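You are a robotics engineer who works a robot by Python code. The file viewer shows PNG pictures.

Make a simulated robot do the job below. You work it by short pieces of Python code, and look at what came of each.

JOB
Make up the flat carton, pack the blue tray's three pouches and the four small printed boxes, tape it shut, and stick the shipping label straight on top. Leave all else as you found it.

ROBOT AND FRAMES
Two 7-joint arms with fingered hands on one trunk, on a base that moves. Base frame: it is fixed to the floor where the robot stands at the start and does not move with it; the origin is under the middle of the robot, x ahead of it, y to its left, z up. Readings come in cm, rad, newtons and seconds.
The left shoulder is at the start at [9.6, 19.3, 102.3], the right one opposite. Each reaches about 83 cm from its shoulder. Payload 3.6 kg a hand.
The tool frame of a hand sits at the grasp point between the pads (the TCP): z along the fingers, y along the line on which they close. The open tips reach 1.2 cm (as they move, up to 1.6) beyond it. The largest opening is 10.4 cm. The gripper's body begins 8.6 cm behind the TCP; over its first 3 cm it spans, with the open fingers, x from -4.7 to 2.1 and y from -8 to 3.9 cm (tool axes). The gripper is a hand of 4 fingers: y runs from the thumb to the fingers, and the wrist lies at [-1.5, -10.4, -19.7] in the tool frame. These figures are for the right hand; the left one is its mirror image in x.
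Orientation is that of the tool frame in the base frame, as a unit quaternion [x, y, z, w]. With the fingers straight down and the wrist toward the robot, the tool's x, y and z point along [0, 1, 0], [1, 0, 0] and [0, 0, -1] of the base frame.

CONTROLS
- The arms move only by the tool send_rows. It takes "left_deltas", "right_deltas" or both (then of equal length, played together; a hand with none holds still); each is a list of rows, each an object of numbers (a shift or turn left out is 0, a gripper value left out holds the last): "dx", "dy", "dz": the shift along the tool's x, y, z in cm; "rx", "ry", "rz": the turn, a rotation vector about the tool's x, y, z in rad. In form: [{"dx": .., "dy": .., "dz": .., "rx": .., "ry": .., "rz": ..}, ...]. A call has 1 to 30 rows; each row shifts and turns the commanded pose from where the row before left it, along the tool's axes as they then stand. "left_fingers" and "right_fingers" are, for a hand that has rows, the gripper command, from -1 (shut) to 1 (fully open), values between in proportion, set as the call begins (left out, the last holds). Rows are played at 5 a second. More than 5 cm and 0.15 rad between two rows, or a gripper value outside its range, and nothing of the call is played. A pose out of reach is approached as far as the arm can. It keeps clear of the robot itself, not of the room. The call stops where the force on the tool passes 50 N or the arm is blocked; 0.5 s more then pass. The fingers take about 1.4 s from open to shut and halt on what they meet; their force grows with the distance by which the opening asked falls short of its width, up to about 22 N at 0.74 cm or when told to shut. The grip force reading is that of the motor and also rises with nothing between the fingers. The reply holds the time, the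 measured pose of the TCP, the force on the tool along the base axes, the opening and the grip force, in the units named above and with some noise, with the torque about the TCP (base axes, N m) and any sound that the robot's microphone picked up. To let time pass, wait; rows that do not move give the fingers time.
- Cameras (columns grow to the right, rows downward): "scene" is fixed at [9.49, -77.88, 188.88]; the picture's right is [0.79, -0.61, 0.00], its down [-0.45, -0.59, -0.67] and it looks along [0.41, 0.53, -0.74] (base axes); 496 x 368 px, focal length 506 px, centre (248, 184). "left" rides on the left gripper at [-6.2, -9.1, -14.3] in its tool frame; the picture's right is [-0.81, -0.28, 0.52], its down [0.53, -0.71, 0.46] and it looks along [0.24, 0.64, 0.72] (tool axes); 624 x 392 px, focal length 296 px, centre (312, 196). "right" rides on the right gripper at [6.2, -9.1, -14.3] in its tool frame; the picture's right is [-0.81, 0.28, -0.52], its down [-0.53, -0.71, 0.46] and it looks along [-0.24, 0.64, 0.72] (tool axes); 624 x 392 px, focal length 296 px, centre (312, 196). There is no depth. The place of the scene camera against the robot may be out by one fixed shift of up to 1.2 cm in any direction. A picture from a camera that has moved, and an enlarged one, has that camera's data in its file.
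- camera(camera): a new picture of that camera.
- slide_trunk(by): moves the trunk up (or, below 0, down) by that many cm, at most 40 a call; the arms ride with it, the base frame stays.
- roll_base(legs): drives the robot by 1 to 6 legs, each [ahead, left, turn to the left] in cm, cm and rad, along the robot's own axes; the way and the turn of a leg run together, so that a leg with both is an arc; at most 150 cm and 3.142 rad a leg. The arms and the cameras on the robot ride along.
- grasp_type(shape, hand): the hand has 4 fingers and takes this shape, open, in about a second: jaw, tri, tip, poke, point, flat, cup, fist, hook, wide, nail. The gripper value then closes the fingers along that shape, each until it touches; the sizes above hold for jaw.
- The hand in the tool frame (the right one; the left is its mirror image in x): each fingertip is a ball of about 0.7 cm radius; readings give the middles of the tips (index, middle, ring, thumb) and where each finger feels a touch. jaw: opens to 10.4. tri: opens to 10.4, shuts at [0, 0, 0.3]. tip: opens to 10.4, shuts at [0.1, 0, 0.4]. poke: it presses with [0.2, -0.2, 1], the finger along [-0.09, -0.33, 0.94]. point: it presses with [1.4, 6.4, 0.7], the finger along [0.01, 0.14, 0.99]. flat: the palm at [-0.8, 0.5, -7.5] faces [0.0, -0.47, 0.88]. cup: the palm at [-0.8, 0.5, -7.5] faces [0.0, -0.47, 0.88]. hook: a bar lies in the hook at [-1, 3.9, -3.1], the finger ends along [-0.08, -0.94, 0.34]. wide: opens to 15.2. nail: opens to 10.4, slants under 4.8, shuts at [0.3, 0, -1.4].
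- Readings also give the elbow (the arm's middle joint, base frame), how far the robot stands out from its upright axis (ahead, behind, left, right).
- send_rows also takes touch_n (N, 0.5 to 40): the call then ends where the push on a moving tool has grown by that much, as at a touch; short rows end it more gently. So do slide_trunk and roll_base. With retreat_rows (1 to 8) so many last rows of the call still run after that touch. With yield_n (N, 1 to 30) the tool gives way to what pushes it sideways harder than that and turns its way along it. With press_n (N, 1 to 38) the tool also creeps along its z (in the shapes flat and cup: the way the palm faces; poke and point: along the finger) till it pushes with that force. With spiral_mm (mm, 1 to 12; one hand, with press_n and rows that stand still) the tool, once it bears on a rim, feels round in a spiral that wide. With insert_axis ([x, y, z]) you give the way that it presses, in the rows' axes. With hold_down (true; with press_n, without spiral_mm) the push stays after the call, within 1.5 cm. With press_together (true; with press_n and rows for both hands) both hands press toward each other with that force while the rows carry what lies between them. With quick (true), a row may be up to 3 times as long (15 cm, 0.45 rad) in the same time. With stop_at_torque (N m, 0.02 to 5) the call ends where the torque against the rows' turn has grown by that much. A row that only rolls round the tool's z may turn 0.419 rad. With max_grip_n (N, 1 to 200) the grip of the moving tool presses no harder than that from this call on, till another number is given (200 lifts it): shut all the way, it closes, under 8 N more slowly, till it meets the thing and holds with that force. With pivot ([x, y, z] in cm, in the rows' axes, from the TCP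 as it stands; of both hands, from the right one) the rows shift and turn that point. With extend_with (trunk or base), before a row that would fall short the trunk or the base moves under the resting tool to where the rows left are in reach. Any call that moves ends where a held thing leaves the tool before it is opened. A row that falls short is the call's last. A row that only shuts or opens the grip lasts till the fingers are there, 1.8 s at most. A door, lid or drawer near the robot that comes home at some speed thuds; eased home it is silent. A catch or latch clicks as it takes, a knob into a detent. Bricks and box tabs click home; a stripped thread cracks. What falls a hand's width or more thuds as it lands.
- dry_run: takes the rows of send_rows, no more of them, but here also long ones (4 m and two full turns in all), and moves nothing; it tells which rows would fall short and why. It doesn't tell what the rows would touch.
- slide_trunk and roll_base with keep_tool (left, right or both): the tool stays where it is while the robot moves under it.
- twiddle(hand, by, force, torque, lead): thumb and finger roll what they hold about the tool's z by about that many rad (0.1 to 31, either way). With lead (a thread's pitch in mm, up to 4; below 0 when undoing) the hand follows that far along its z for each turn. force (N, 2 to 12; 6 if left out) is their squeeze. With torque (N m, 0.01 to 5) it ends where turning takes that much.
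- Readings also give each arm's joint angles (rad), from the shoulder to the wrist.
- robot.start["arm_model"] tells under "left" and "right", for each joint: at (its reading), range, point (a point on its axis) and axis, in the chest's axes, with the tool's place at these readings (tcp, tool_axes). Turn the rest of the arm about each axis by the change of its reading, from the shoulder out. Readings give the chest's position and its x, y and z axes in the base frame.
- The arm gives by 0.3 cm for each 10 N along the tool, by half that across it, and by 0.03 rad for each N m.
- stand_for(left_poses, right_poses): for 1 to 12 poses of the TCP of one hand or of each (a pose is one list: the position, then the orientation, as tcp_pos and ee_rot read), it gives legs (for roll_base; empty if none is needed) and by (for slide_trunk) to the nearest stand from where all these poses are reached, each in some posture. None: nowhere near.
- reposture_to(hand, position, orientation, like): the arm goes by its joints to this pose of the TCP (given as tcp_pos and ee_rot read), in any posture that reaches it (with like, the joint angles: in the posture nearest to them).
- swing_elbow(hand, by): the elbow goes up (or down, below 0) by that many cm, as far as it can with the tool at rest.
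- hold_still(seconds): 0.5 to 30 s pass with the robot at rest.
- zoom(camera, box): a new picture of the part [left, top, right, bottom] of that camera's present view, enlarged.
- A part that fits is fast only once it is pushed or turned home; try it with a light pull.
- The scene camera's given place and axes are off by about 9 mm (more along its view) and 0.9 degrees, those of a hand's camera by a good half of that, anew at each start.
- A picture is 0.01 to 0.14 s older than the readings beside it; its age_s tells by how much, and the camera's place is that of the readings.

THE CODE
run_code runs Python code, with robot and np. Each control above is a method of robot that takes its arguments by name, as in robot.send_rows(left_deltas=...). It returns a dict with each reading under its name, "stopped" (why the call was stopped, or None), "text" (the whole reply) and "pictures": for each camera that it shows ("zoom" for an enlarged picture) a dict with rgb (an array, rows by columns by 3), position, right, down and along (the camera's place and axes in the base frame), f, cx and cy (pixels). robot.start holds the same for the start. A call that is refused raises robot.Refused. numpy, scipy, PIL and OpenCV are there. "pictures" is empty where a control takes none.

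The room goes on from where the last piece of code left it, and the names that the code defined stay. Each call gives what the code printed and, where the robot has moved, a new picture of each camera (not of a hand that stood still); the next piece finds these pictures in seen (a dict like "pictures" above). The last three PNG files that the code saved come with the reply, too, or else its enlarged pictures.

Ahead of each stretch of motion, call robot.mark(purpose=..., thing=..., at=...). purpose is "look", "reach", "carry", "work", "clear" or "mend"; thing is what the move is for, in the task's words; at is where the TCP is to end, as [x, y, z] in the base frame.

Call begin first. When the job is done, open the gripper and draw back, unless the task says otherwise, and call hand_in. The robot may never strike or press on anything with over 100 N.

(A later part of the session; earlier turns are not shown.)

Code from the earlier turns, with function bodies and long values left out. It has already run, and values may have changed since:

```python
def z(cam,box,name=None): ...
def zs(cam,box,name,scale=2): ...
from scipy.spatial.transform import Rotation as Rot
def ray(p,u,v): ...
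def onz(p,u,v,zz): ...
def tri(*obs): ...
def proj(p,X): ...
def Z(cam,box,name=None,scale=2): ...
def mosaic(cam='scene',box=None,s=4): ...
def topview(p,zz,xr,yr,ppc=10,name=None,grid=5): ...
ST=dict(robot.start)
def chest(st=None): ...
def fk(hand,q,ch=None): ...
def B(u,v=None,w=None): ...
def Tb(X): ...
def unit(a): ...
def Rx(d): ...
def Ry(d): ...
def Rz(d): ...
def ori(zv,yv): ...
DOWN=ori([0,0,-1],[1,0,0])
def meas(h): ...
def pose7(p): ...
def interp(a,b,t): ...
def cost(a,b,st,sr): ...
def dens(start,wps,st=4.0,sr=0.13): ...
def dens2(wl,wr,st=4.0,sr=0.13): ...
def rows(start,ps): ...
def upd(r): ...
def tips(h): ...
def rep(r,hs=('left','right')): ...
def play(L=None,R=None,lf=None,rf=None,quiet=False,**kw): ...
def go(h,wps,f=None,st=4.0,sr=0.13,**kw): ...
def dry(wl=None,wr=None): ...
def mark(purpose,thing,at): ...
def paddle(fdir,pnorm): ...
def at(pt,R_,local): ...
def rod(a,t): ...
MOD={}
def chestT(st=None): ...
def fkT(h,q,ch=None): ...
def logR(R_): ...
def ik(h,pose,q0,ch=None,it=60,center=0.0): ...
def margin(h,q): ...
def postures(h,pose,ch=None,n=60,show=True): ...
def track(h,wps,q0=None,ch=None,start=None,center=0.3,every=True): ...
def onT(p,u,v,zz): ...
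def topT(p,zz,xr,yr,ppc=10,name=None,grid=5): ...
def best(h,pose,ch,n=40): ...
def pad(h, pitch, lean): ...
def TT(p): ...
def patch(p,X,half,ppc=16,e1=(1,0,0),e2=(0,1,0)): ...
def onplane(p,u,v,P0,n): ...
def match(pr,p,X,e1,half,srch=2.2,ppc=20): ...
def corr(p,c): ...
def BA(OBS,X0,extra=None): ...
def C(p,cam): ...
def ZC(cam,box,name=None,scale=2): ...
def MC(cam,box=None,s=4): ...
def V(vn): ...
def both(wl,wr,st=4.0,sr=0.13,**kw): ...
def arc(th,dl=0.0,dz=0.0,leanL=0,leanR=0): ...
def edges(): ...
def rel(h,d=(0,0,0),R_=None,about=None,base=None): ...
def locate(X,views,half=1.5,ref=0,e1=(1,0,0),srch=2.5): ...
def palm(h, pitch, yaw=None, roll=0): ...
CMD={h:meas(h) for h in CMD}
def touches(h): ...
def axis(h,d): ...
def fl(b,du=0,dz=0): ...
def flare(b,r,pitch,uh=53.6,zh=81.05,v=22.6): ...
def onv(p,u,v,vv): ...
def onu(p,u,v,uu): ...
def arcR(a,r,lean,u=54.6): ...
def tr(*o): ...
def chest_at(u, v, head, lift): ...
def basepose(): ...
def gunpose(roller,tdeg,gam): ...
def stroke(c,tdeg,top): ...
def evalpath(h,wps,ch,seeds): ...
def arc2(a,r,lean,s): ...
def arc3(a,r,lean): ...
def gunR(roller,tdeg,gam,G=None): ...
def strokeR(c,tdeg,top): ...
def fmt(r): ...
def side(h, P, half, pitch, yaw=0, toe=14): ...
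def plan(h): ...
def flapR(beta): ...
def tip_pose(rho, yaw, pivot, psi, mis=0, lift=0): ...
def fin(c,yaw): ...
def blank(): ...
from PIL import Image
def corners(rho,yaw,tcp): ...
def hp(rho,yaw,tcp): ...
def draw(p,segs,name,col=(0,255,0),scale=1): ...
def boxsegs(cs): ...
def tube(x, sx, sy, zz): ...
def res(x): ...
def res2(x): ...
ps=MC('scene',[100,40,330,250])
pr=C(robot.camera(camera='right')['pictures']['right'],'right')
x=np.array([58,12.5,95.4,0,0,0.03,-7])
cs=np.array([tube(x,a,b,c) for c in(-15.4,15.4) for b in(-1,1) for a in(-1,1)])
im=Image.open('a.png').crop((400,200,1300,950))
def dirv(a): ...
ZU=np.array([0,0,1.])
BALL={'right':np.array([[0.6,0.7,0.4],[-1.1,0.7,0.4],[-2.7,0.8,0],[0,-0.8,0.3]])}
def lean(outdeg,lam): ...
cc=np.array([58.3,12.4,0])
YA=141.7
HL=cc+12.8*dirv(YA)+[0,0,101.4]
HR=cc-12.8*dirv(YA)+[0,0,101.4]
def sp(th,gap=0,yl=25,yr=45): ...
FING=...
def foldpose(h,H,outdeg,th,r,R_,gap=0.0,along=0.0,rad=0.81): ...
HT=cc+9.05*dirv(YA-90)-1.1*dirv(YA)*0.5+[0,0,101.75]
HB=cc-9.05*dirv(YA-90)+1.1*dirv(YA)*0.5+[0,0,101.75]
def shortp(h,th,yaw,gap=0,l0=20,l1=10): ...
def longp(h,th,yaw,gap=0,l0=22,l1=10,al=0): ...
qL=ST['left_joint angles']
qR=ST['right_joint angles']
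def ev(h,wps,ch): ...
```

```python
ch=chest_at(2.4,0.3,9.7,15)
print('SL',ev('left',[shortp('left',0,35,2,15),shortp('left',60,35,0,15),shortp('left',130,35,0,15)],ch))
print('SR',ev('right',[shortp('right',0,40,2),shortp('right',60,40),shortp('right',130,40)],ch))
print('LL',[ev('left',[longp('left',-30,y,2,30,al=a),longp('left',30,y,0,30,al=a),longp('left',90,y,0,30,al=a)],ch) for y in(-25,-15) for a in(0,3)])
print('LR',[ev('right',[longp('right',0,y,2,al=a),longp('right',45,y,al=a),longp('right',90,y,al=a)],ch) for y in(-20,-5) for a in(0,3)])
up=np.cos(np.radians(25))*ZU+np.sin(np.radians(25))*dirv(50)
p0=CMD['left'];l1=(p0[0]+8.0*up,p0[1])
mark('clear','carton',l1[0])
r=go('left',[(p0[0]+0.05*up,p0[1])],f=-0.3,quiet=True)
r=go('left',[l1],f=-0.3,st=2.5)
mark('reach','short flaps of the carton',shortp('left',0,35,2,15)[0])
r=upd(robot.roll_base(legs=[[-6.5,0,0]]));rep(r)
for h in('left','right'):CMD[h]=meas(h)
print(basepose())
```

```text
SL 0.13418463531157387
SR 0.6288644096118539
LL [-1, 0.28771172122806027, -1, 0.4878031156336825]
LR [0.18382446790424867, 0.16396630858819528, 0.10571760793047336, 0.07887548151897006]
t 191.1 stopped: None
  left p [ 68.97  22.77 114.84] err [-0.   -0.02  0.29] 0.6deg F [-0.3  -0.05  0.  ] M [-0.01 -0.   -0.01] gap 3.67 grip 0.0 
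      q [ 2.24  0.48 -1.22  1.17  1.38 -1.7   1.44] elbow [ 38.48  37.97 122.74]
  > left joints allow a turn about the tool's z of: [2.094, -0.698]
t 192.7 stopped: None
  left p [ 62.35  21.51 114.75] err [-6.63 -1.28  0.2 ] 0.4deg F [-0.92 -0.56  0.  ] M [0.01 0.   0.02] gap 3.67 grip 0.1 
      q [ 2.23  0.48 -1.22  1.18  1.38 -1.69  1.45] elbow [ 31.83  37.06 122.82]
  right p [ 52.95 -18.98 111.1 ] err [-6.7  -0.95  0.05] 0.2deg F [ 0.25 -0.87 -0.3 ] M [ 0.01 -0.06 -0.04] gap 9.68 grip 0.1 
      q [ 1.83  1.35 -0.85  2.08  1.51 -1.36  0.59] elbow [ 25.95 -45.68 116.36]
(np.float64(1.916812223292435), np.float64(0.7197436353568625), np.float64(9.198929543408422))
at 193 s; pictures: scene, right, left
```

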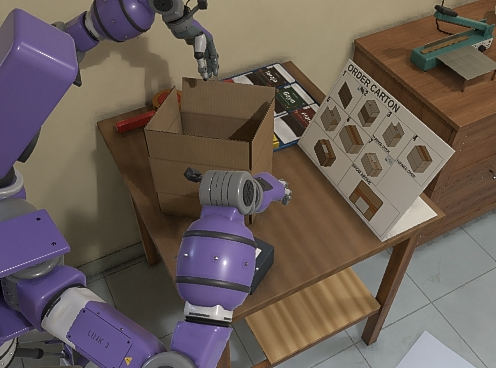

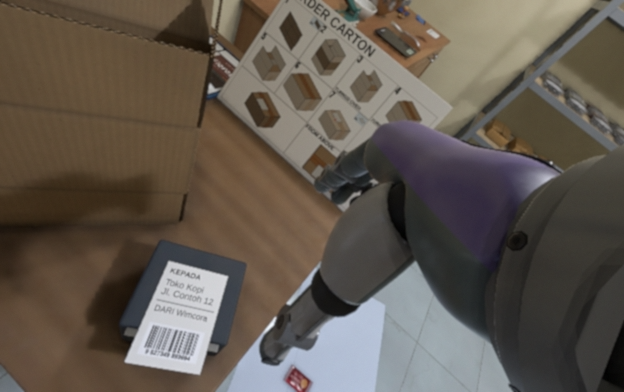

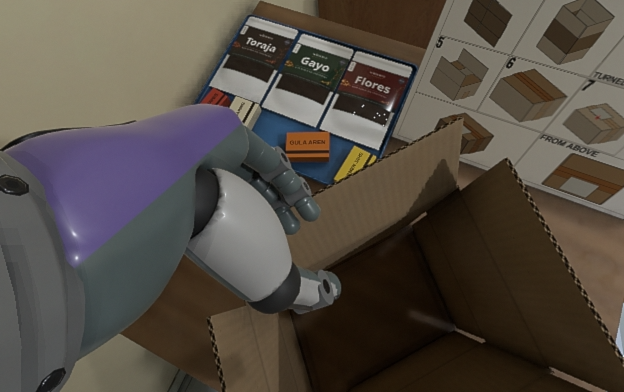

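```python
ps=MC('scene',[100,40,330,250]); pr=C(seen['right'],'right');pl=C(seen['left'],'left')
x=np.array([58.3,12.4,95.4,0,0,0.03,-7])
cs=np.array([tube(x,a,b,c) for c in(-15.4,15.4) for b in(-1,1) for a in(-1,1)])
hs=[tube(x,a,b,6.2) for a,b in[(-1,-1),(-1,1),(1,1),(1,-1)]]
sg=boxsegs(cs)+[(hs[i],hs[(i+1)%4]) for i in range(4)]
draw(ps,sg,'a.png');im=Image.open('a.png').crop((400,200,1300,950));im.save('a.png')
draw(pr,sg,'b.png',scale=2);draw(pl,sg,'c.png',scale=2)
```

```text
at 197 s; pictures: a.png, b.png, c.png
```

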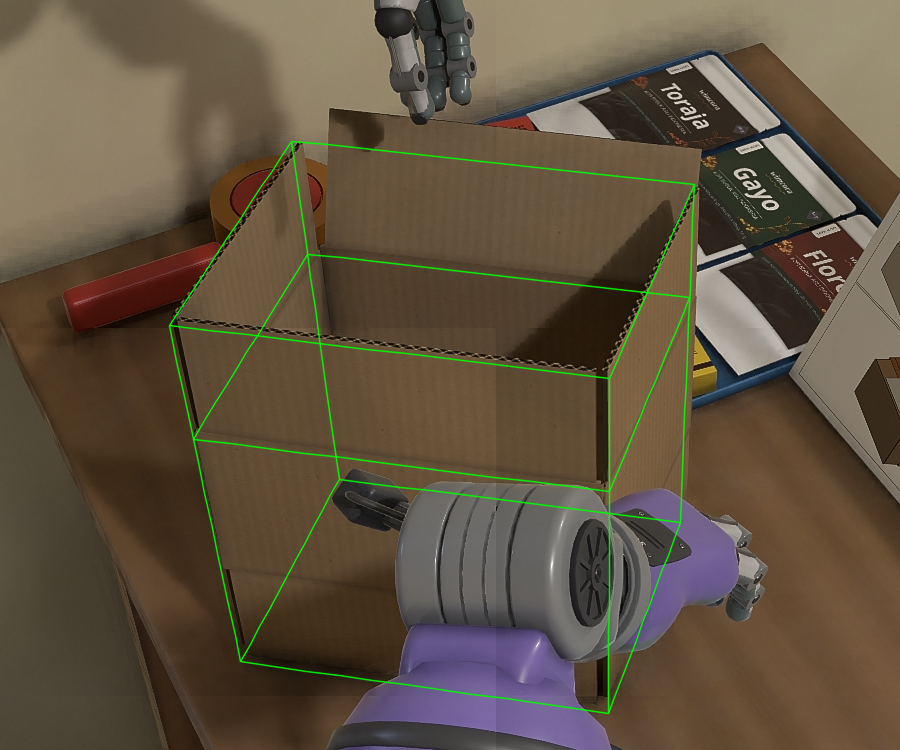

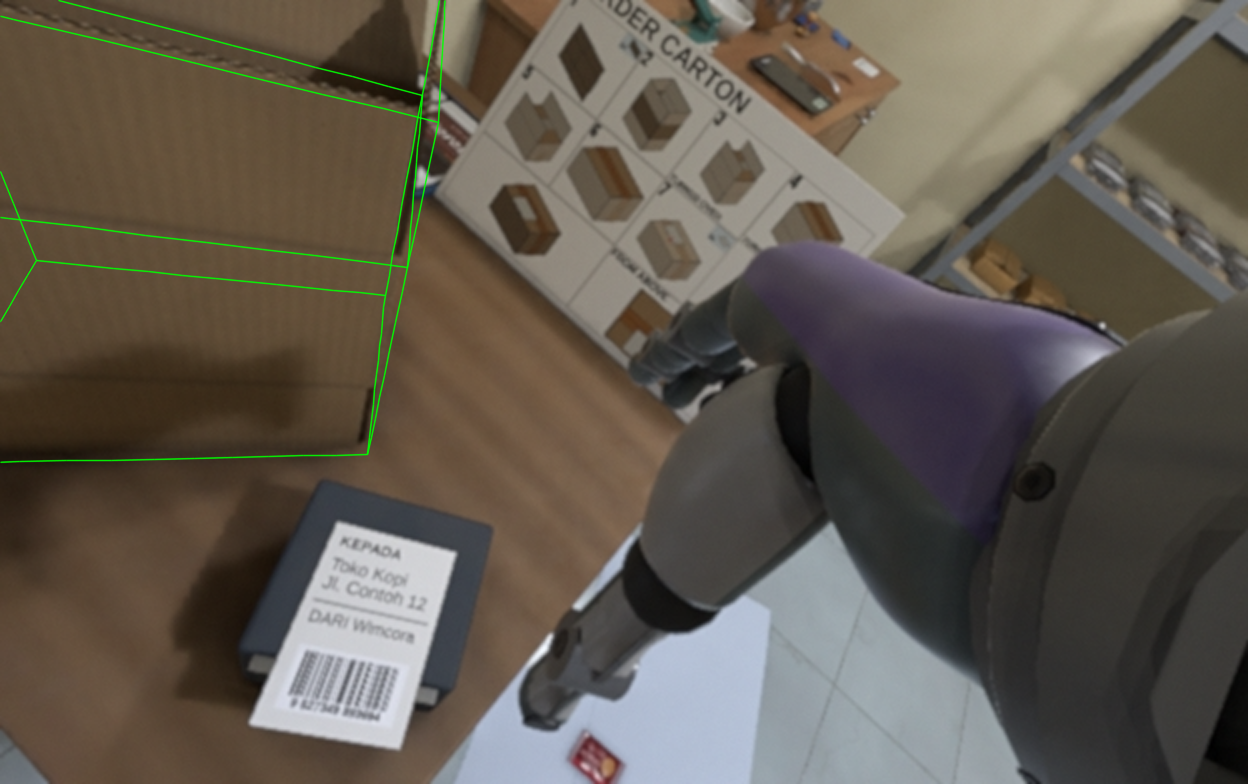

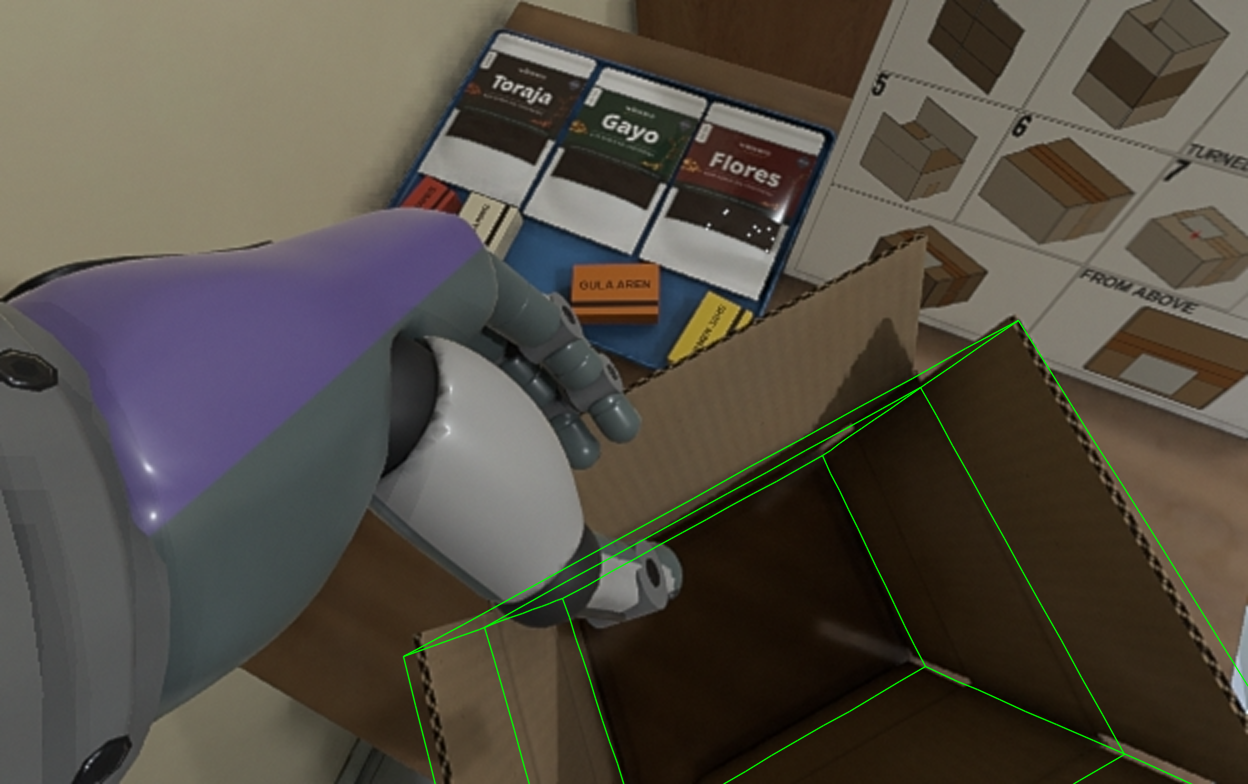

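```python
cc=cc+0.25*dirv(51.7)
def hinges():
    global HL,HR,HT,HB
    HL=cc+12.8*dirv(YA)+[0,0,101.4];HR=cc-12.8*dirv(YA)+[0,0,101.4]
    HT=cc+9.05*dirv(YA-90)-0.55*dirv(YA)+[0,0,101.75];HB=cc-9.05*dirv(YA-90)+0.55*dirv(YA)+[0,0,101.75]
hinges()
SLp=lambda th,g=0:shortp('left',th,35,g,15);SRp=lambda th,g=0:shortp('right',th,40,g,18)
a=SLp(0,1.0);b=SRp(0,1.0)
wl=[(a[0]+[0,0,6.3]+0.8*dirv(136),a[1]),(a[0]+[0,0,3]+0.8*dirv(136),a[1]),a]
m=interp(CMD['right'],b,0.7)
wr=[((68,-9,112.5),m[1]),(b[0]+[0,0,1]-3*dirv(136),b[1]),b]
wr=[(np.array(p,float),R_) for p,R_ in wr]
track('left',wl);track('right',wr)
r=dry(wl,wr)
if 'fall short' not in r['text']:
    mark('reach','short flaps of the carton',a[0])
    r=both(wl,wr,lf=-1,rf=-1,max_grip_n=15)
    print(tips('left'),tips('right'))
```

```text
left [ 2.44  0.93 -1.38  2.25  1.32 -1.72  1.78] err 0.000 m 0.27 elbow [ 20.98  46.57 124.99] wrist [ 32.66  21.3  132.93]
   left [ 2.36  0.95 -1.41  2.31  1.24 -1.69  1.82] err 0.000 m 0.21 elbow [ 20.97  47.03 123.37] wrist [ 32.66  21.3  129.63]
   left [ 2.3   0.94 -1.45  2.33  1.15 -1.66  1.87] err 0.000 m 0.18 elbow [ 21.72  46.89 121.99] wrist [ 33.24  20.75 126.63]
   right [ 2.07  0.72 -1.06  1.18  1.58 -1.4   0.11] err 0.000 m 0.56 elbow [ 39.94 -31.85 118.58] wrist [ 63.12 -20.07 131.31]
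   right [ 2.1   0.32 -1.04  0.64  1.56 -1.38 -0.15] err 0.000 m 0.60 elbow [ 43.22 -20.04 119.5 ] wrist [ 69.49 -11.44 128.12]
   right [ 2.04  0.39 -1.04  0.88  1.53 -1.35  0.01] err 0.000 m 0.66 elbow [ 43.11 -21.99 117.52] wrist [ 67.34  -9.36 127.12]
every row is in reach
left fingertips at the last pose, as now bent (base frame): [[52.1, 14.5, 108.4], [51.4, 16.0, 107.9], [50.8, 17.5, 107.8], [47.2, 12.8, 108.1]]
right fingertips at the last pose, as now bent (base frame): [[74.3, -5.5, 108.2], [75.1, -6.9, 107.6], [76.0, -8.2, 107.3], [64.5, -12.1, 108.4]]
t 202.7 stopped: None
  left p [ 46.5   22.32 108.73] err [0.29 0.31 0.28] 0.1deg F [-1.1  -0.08  0.2 ] M [ 0.03  0.01 -0.01] gap 0.0 grip 15.2 
      q [ 2.14  0.93 -1.27  2.32  1.12 -1.75  1.81] elbow [ 22.39  46.9  119.4 ]
  right p [ 70.02   2.54 108.48] err [-0.03 -0.22 -0.04] 0.3deg F [0.38 0.17 1.  ] M [-0.03  0.04 -0.01] gap 1.46 grip 0.0 
      q [ 2.    0.38 -0.96  0.89  1.47 -1.38  0.01] elbow [ 43.28 -21.9  117.2 ]
  > left joints allow a turn about the tool's z of: [4.538, -1.396]
  > right joints allow a turn about the tool's z of: [1.396, -0.349]
[[ 47.29  22.07 108.44]
 [ 46.05  23.26 108.25]
 [ 45.33  24.68 107.99]
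 [ 46.33  22.15 108.47]] [[ 70.32   3.7  108.29]
 [ 71.59   2.64 107.71]
 [ 72.97   1.66 107.48]
 [ 68.61   1.42 108.27]]
at 203 s; pictures: scene, right, left
```

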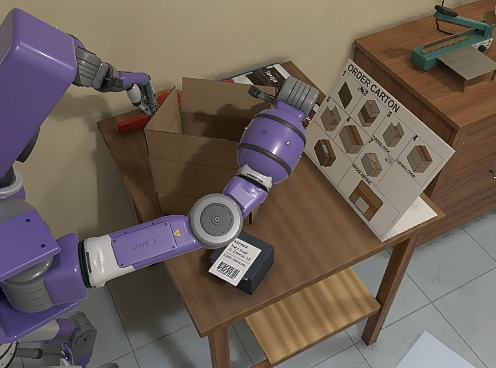

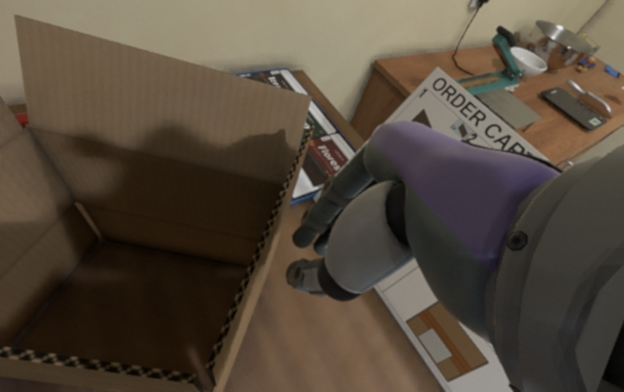

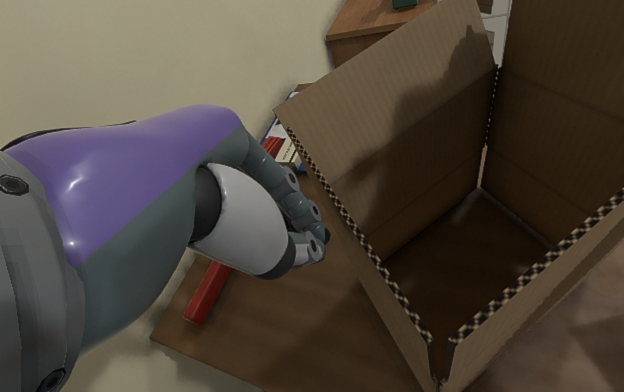

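```python
mark('work','short flaps of the carton',SLp(130)[0])
ths=[0,8,17,27,38,50,62,75]
r=play([SLp(t) for t in ths],[SRp(t) for t in ths],lf=-1,rf=-1)
```

```text
t 205.2 stopped: None
  left p [ 52.77  16.   104.71] err [0.06 0.05 0.34] 0.4deg F [-2.36  3.15  6.5 ] M [-0.02 -0.08  0.07] gap 0.0 grip 14.8 
      q [ 2.1   0.62 -1.4   2.06  0.96 -1.75  1.85] elbow [ 30.04  40.37 118.6 ]
  right p [ 63.66   8.92 104.48] err [0.07 0.15 0.1 ] 0.2deg F [ 1.73 -1.23  1.9 ] M [0.03 0.01 0.  ] gap 0.01 grip 14.6 
      q [ 1.91  0.43 -1.08  1.33  1.34 -1.3   0.36] elbow [ 42.73 -23.14 113.71]
  > left joints allow a turn about the tool's z of: [4.363, -1.396]
  > right joints allow a turn about the tool's z of: [1.745, -1.047]
at 205 s; pictures: scene, right, left
```

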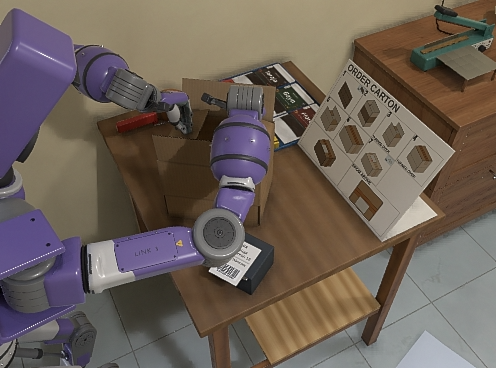

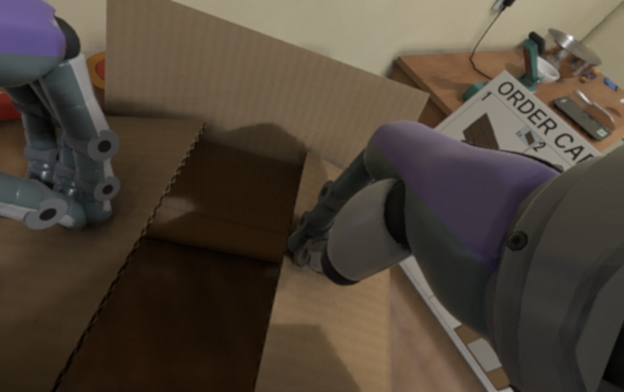

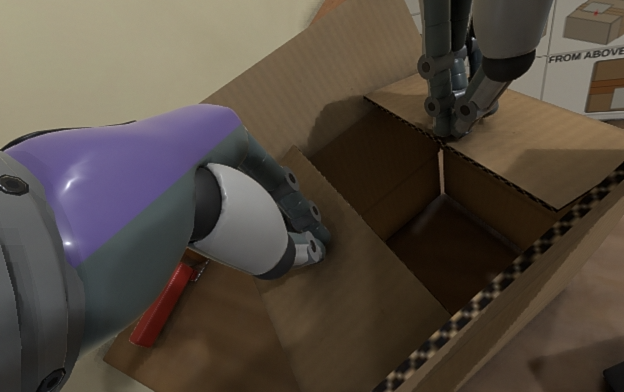

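```python
def cmodel(c,ya,sh,ths,zh=101.4,z0=80):
    ex=dirv(ya-90+sh);ey=dirv(ya);c=np.array([c[0],c[1],0.]);S=[]
    P=lambda a,b,z:c+a*9.05*ex+b*12.8*ey+z*ZU
    for z in(z0,zh+0.17):
        k=[P(-1,-1,z),P(-1,1,z),P(1,1,z),P(1,-1,z)];S+=[(k[i],k[(i+1)%4]) for i in range(4)]
    for a in(-1,1):
        for b in(-1,1):S.append((P(a,b,z0),P(a,b,zh)))
    for (h0,e,n,hw),th in zip([(P(0,1,zh),ex,dirv(ya+sh),8.55),(P(0,-1,zh),ex,-dirv(ya+sh),8.55),(P(1,0,zh+.35),ey,dirv(ya-90),12.3),(P(-1,0,zh+.35),ey,-dirv(ya-90),12.3)],ths):
        if th is None:continue
        t=np.radians(th);d=9.05*(np.cos(t)*ZU-np.sin(t)*n)
        S+=[(h0-hw*e,h0-hw*e+d),(h0+hw*e,h0+hw*e+d),(h0-hw*e+d,h0+hw*e+d)]
    return S
def show3(sg,crop=(400,200,1300,950),box=[100,40,330,250],fresh=True):
    global ps,pl,pr
    if fresh:
        ps=MC('scene',box);pr=C(robot.camera(camera='right')['pictures']['right'],'right');pl=C(robot.camera(camera='left')['pictures']['left'],'left')
    draw(ps,sg,'a.png');Image.open('a.png').crop(crop).save('a.png');draw(pr,sg,'b.png',scale=2);draw(pl,sg,'c.png',scale=2)
show3(cmodel(cc-1.2*dirv(YA),YA,-4,[75,75,-27,0]));print(touches('left'),touches('right'))
```

```text
[] []
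at 205 s; pictures: a.png, b.png, c.png
```

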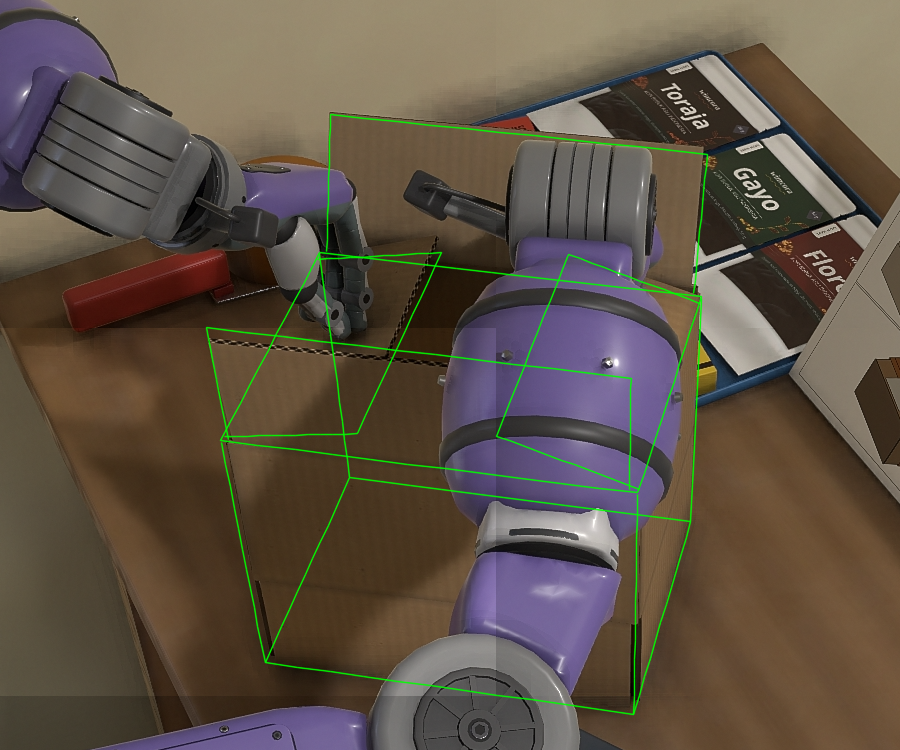

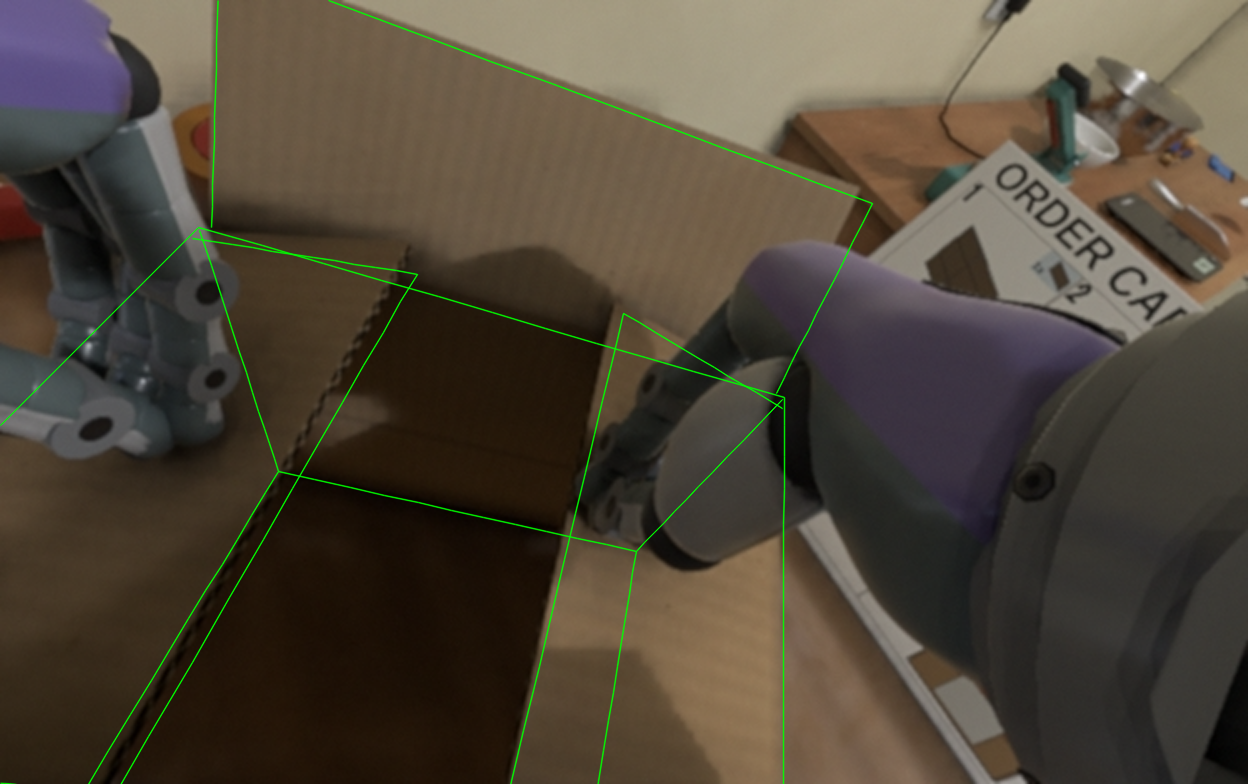

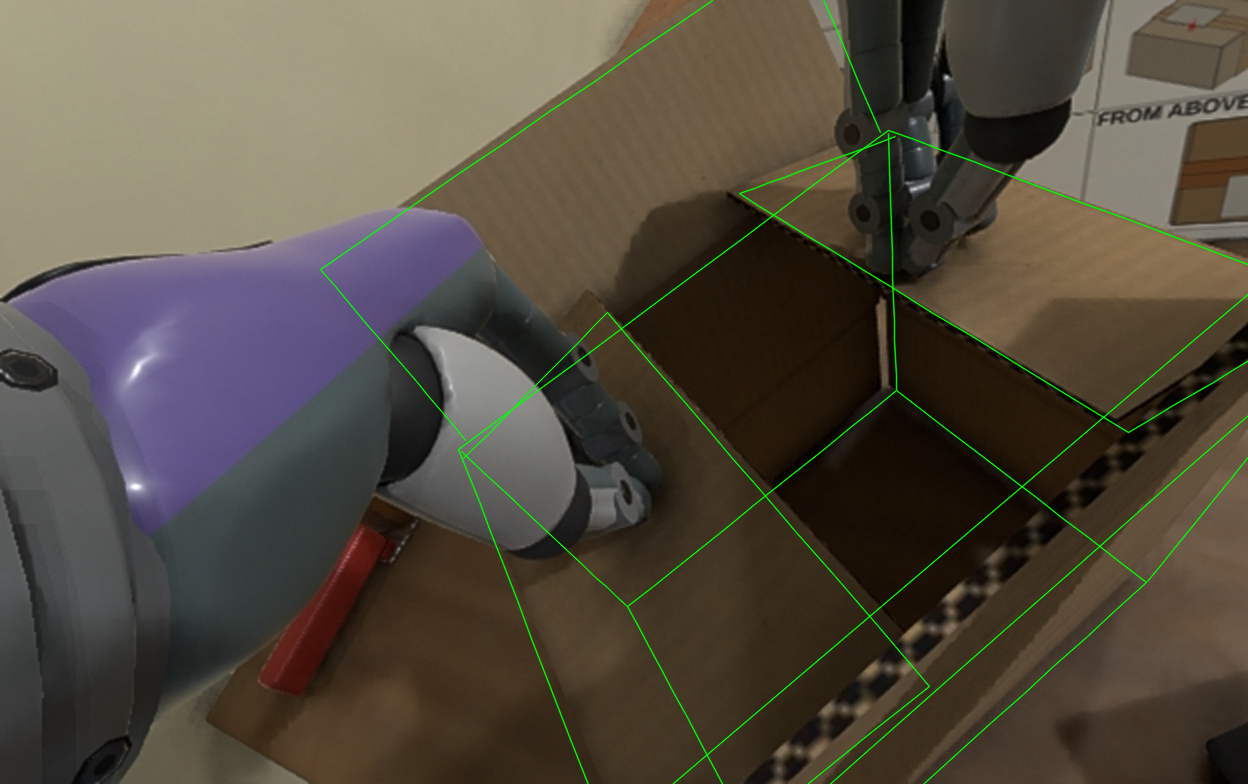

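```python
cc=cc-1.1*dirv(YA);hinges()
def SLp(th,g=0): return foldpose('left',HL,140,th,5.2,lean(138,np.interp(th,[0,130],[15,10]))@Rz(35)@DOWN,g)
def SRp(th,g=0): return foldpose('right',HR,320,th,6.6,lean(318,np.interp(th,[0,130],[18,10]))@Rz(40)@DOWN,g)
ths=[82,90,98,106,114,122]
print([ (SLp(t)[0]-CMD['left'][0]).round(1).tolist() for t in ths],[ (SRp(t)[0]-CMD['right'][0]).round(1).tolist() for t in ths])
r=play([SLp(t) for t in ths],[SRp(t) for t in ths],touch_n=9)
```

```text
[[0.5, -0.1, -0.9], [0.7, -0.3, -1.6], [0.7, -0.3, -2.2], [0.8, -0.4, -2.7], [0.8, -0.4, -3.3], [0.8, -0.4, -3.8]] [[0.1, -0.3, -0.7], [-0.0, -0.2, -1.5], [-0.1, -0.1, -2.3], [-0.1, -0.1, -3.0], [-0.1, -0.1, -3.7], [-0.0, -0.2, -4.4]]
t 207.6 stopped: None
  left p [ 53.73  15.52 100.93] err [ 0.24 -0.08  0.39] 0.3deg F [0.59 0.1  6.7 ] M [ 0.17  0.11 -0.03] gap 0.0 grip 14.4 
      q [ 2.04  0.58 -1.45  2.02  0.89 -1.72  1.85] elbow [ 30.72  39.39 116.42]
  right p [ 63.61   8.49 100.17] err [ 0.05 -0.09  0.21] 0.5deg F [-0.23 -0.44  4.7 ] M [-0.1  -0.07  0.  ] gap 0.01 grip 15.3 
      q [ 1.84  0.45 -1.11  1.4   1.25 -1.23  0.37] elbow [ 42.26 -24.12 111.37]
  > left_touch: [-, -, [3.05, -0.22, 0.58], -]
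  > right_touch: [-, -, [-3.04, -0.1, 0.57], -]
  > left joints allow a turn about the tool's z of: [4.363, -1.047]
  > right joints allow a turn about the tool's z of: [1.571, -1.047]
at 208 s; pictures: scene, right, left
```

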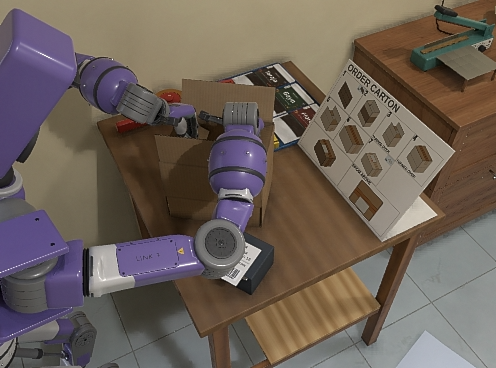

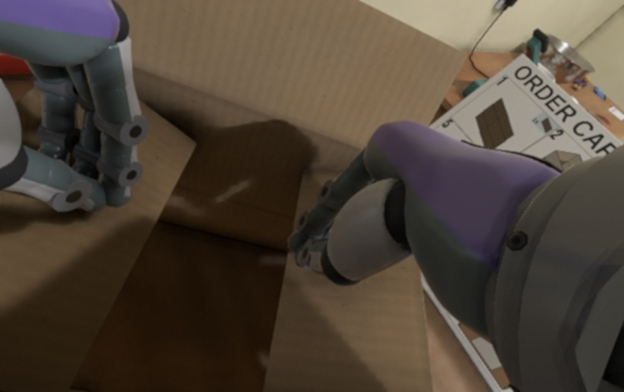

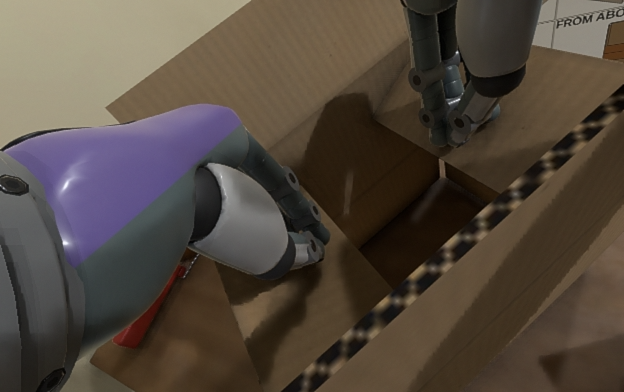

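```python
show3(cmodel(cc,YA,-2,[110,118,-27,0]))
```

```text
at 208 s; pictures: a.png, b.png, c.png
```

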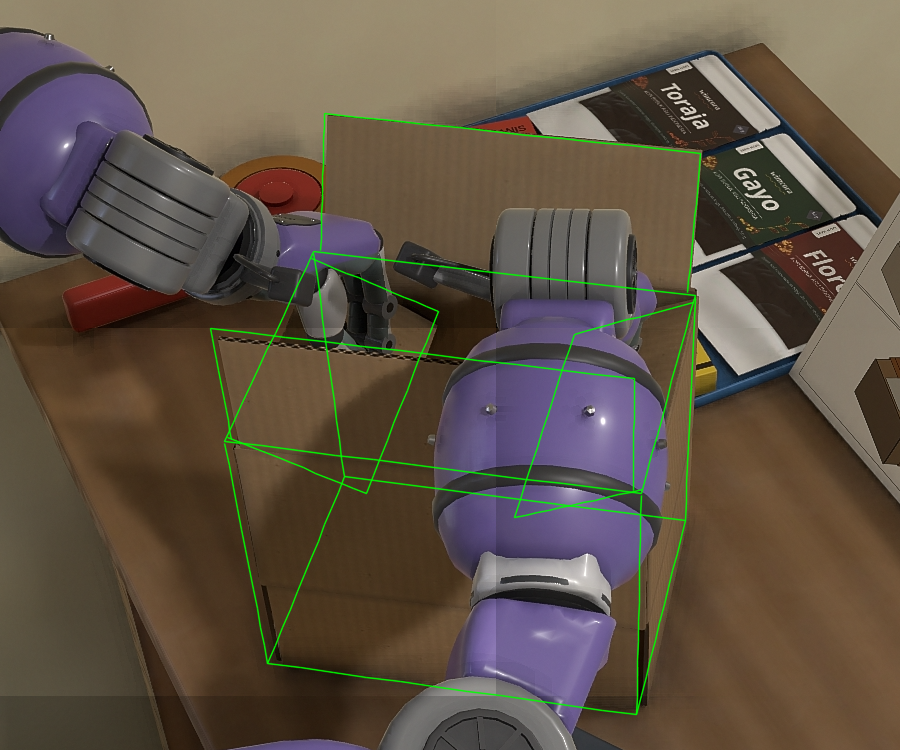

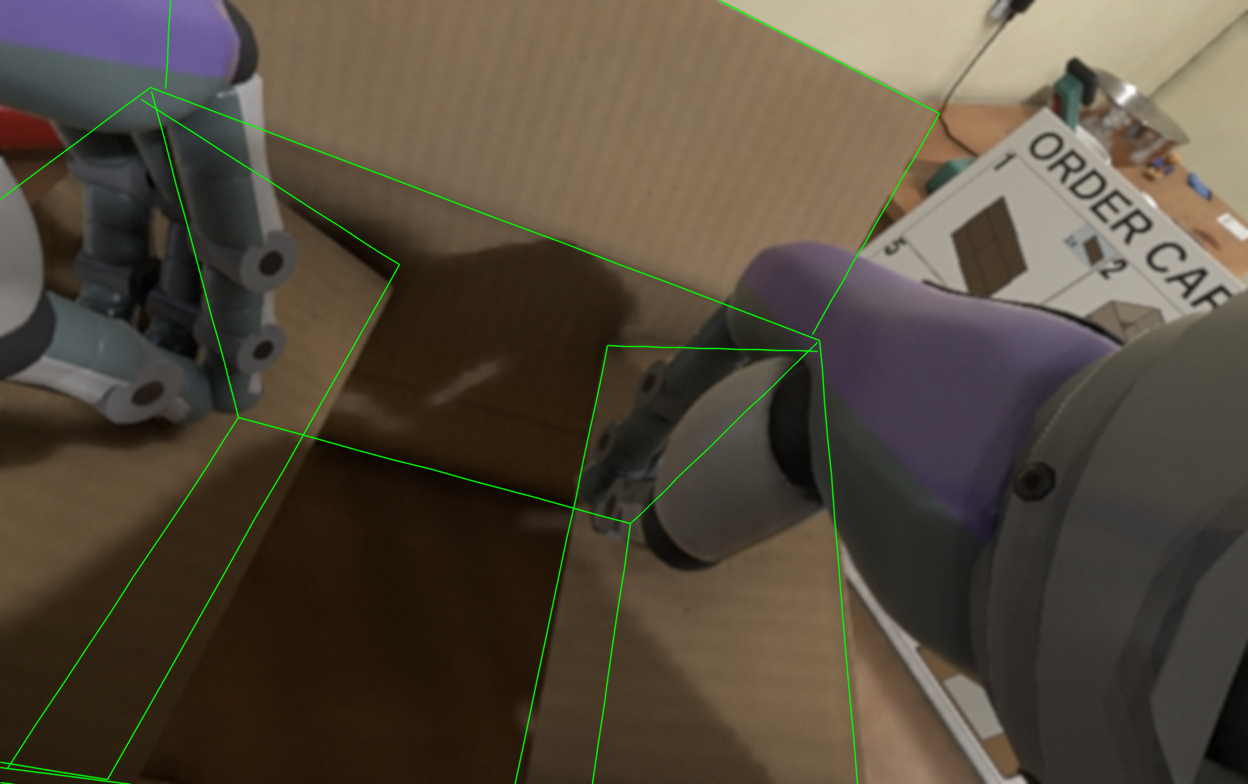

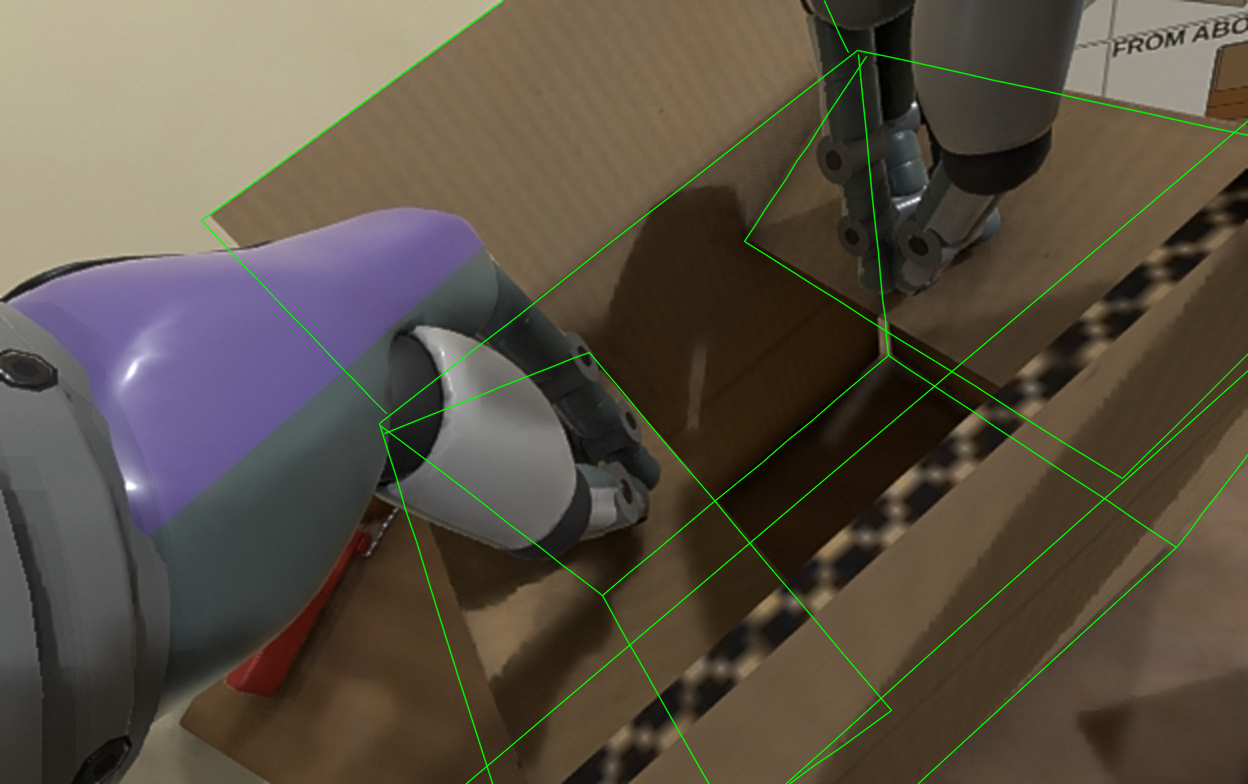

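```python
r=play([SLp(t) for t in (130,138)],[SRp(t) for t in (128,134)],touch_n=7)
LLp=lambda th,g=0:longp('left',th,-15,g,30,10,al=2.5)
LRp=lambda th,g=0:longp('right',th,-15,g,22,10,al=2.5)
mark('clear','short flaps of the carton',CMD['left'][0]+[0,0,15])
wl=[SLp(110),SLp(85),(SLp(85)[0]+[0,0,5],SLp(85)[1])];wr=[SRp(110),SRp(85),(SRp(85)[0]+[0,0,5],SRp(85)[1])]
r=both(wl,wr,st=3)
show3(cmodel(cc-0.3*dirv(YA),YA,-2,[95,95,-27,0]))
```

```text
t 208.5 stopped: None
  left p [53.66 15.71 99.6 ] err [ 0.38 -0.07  0.25] 0.3deg F [ 2.39 -1.52  4.2 ] M [ 0.08  0.09 -0.02] gap 0.0 grip 14.9 
      q [ 2.02  0.59 -1.48  2.03  0.86 -1.7   1.87] elbow [ 30.36  39.75 116.25]
  right p [63.75  8.31 98.91] err [-0.06 -0.07  0.08] 0.4deg F [-0.07  1.    3.1 ] M [-0.08 -0.07 -0.01] gap 0.01 grip 15.5 
      q [ 1.81  0.45 -1.12  1.39  1.24 -1.21  0.36] elbow [ 42.28 -23.99 111.21]
  > left_touch: [-, -, [3.09, -0.13, 0.6], -]
  > right_touch: [-, -, [-2.99, -0.16, 0.59], -]
  > left joints allow a turn about the tool's z of: [4.363, -1.047]
  > right joints allow a turn about the tool's z of: [1.571, -1.047]
t 209.8 stopped: None
  left p [ 53.31  15.76 108.43] err [ 0.01 -0.    0.21] 0.3deg F [ 0.67 -0.39 -0.5 ] M [ 0.   -0.01 -0.02] gap 0.0 grip 15.1 
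      q [ 2.16  0.58 -1.35  2.    1.03 -1.79  1.8 ] elbow [ 30.3   39.57 120.57]
  right p [ 63.66   8.42 108.36] err [-0.01 -0.06 -0.05] 0.2deg F [-0.25 -0.35  0.6 ] M [-0.02 -0.    0.01] gap 0.01 grip 15.2 
      q [ 1.96  0.41 -1.03  1.3   1.34 -1.37  0.36] elbow [ 42.89 -22.57 115.8 ]
  > left joints allow a turn about the tool's z of: [4.189, -1.571]
  > right joints allow a turn about the tool's z of: [1.571, -1.047]
at 210 s; pictures: scene, right, left, a.png, b.png, c.png
```

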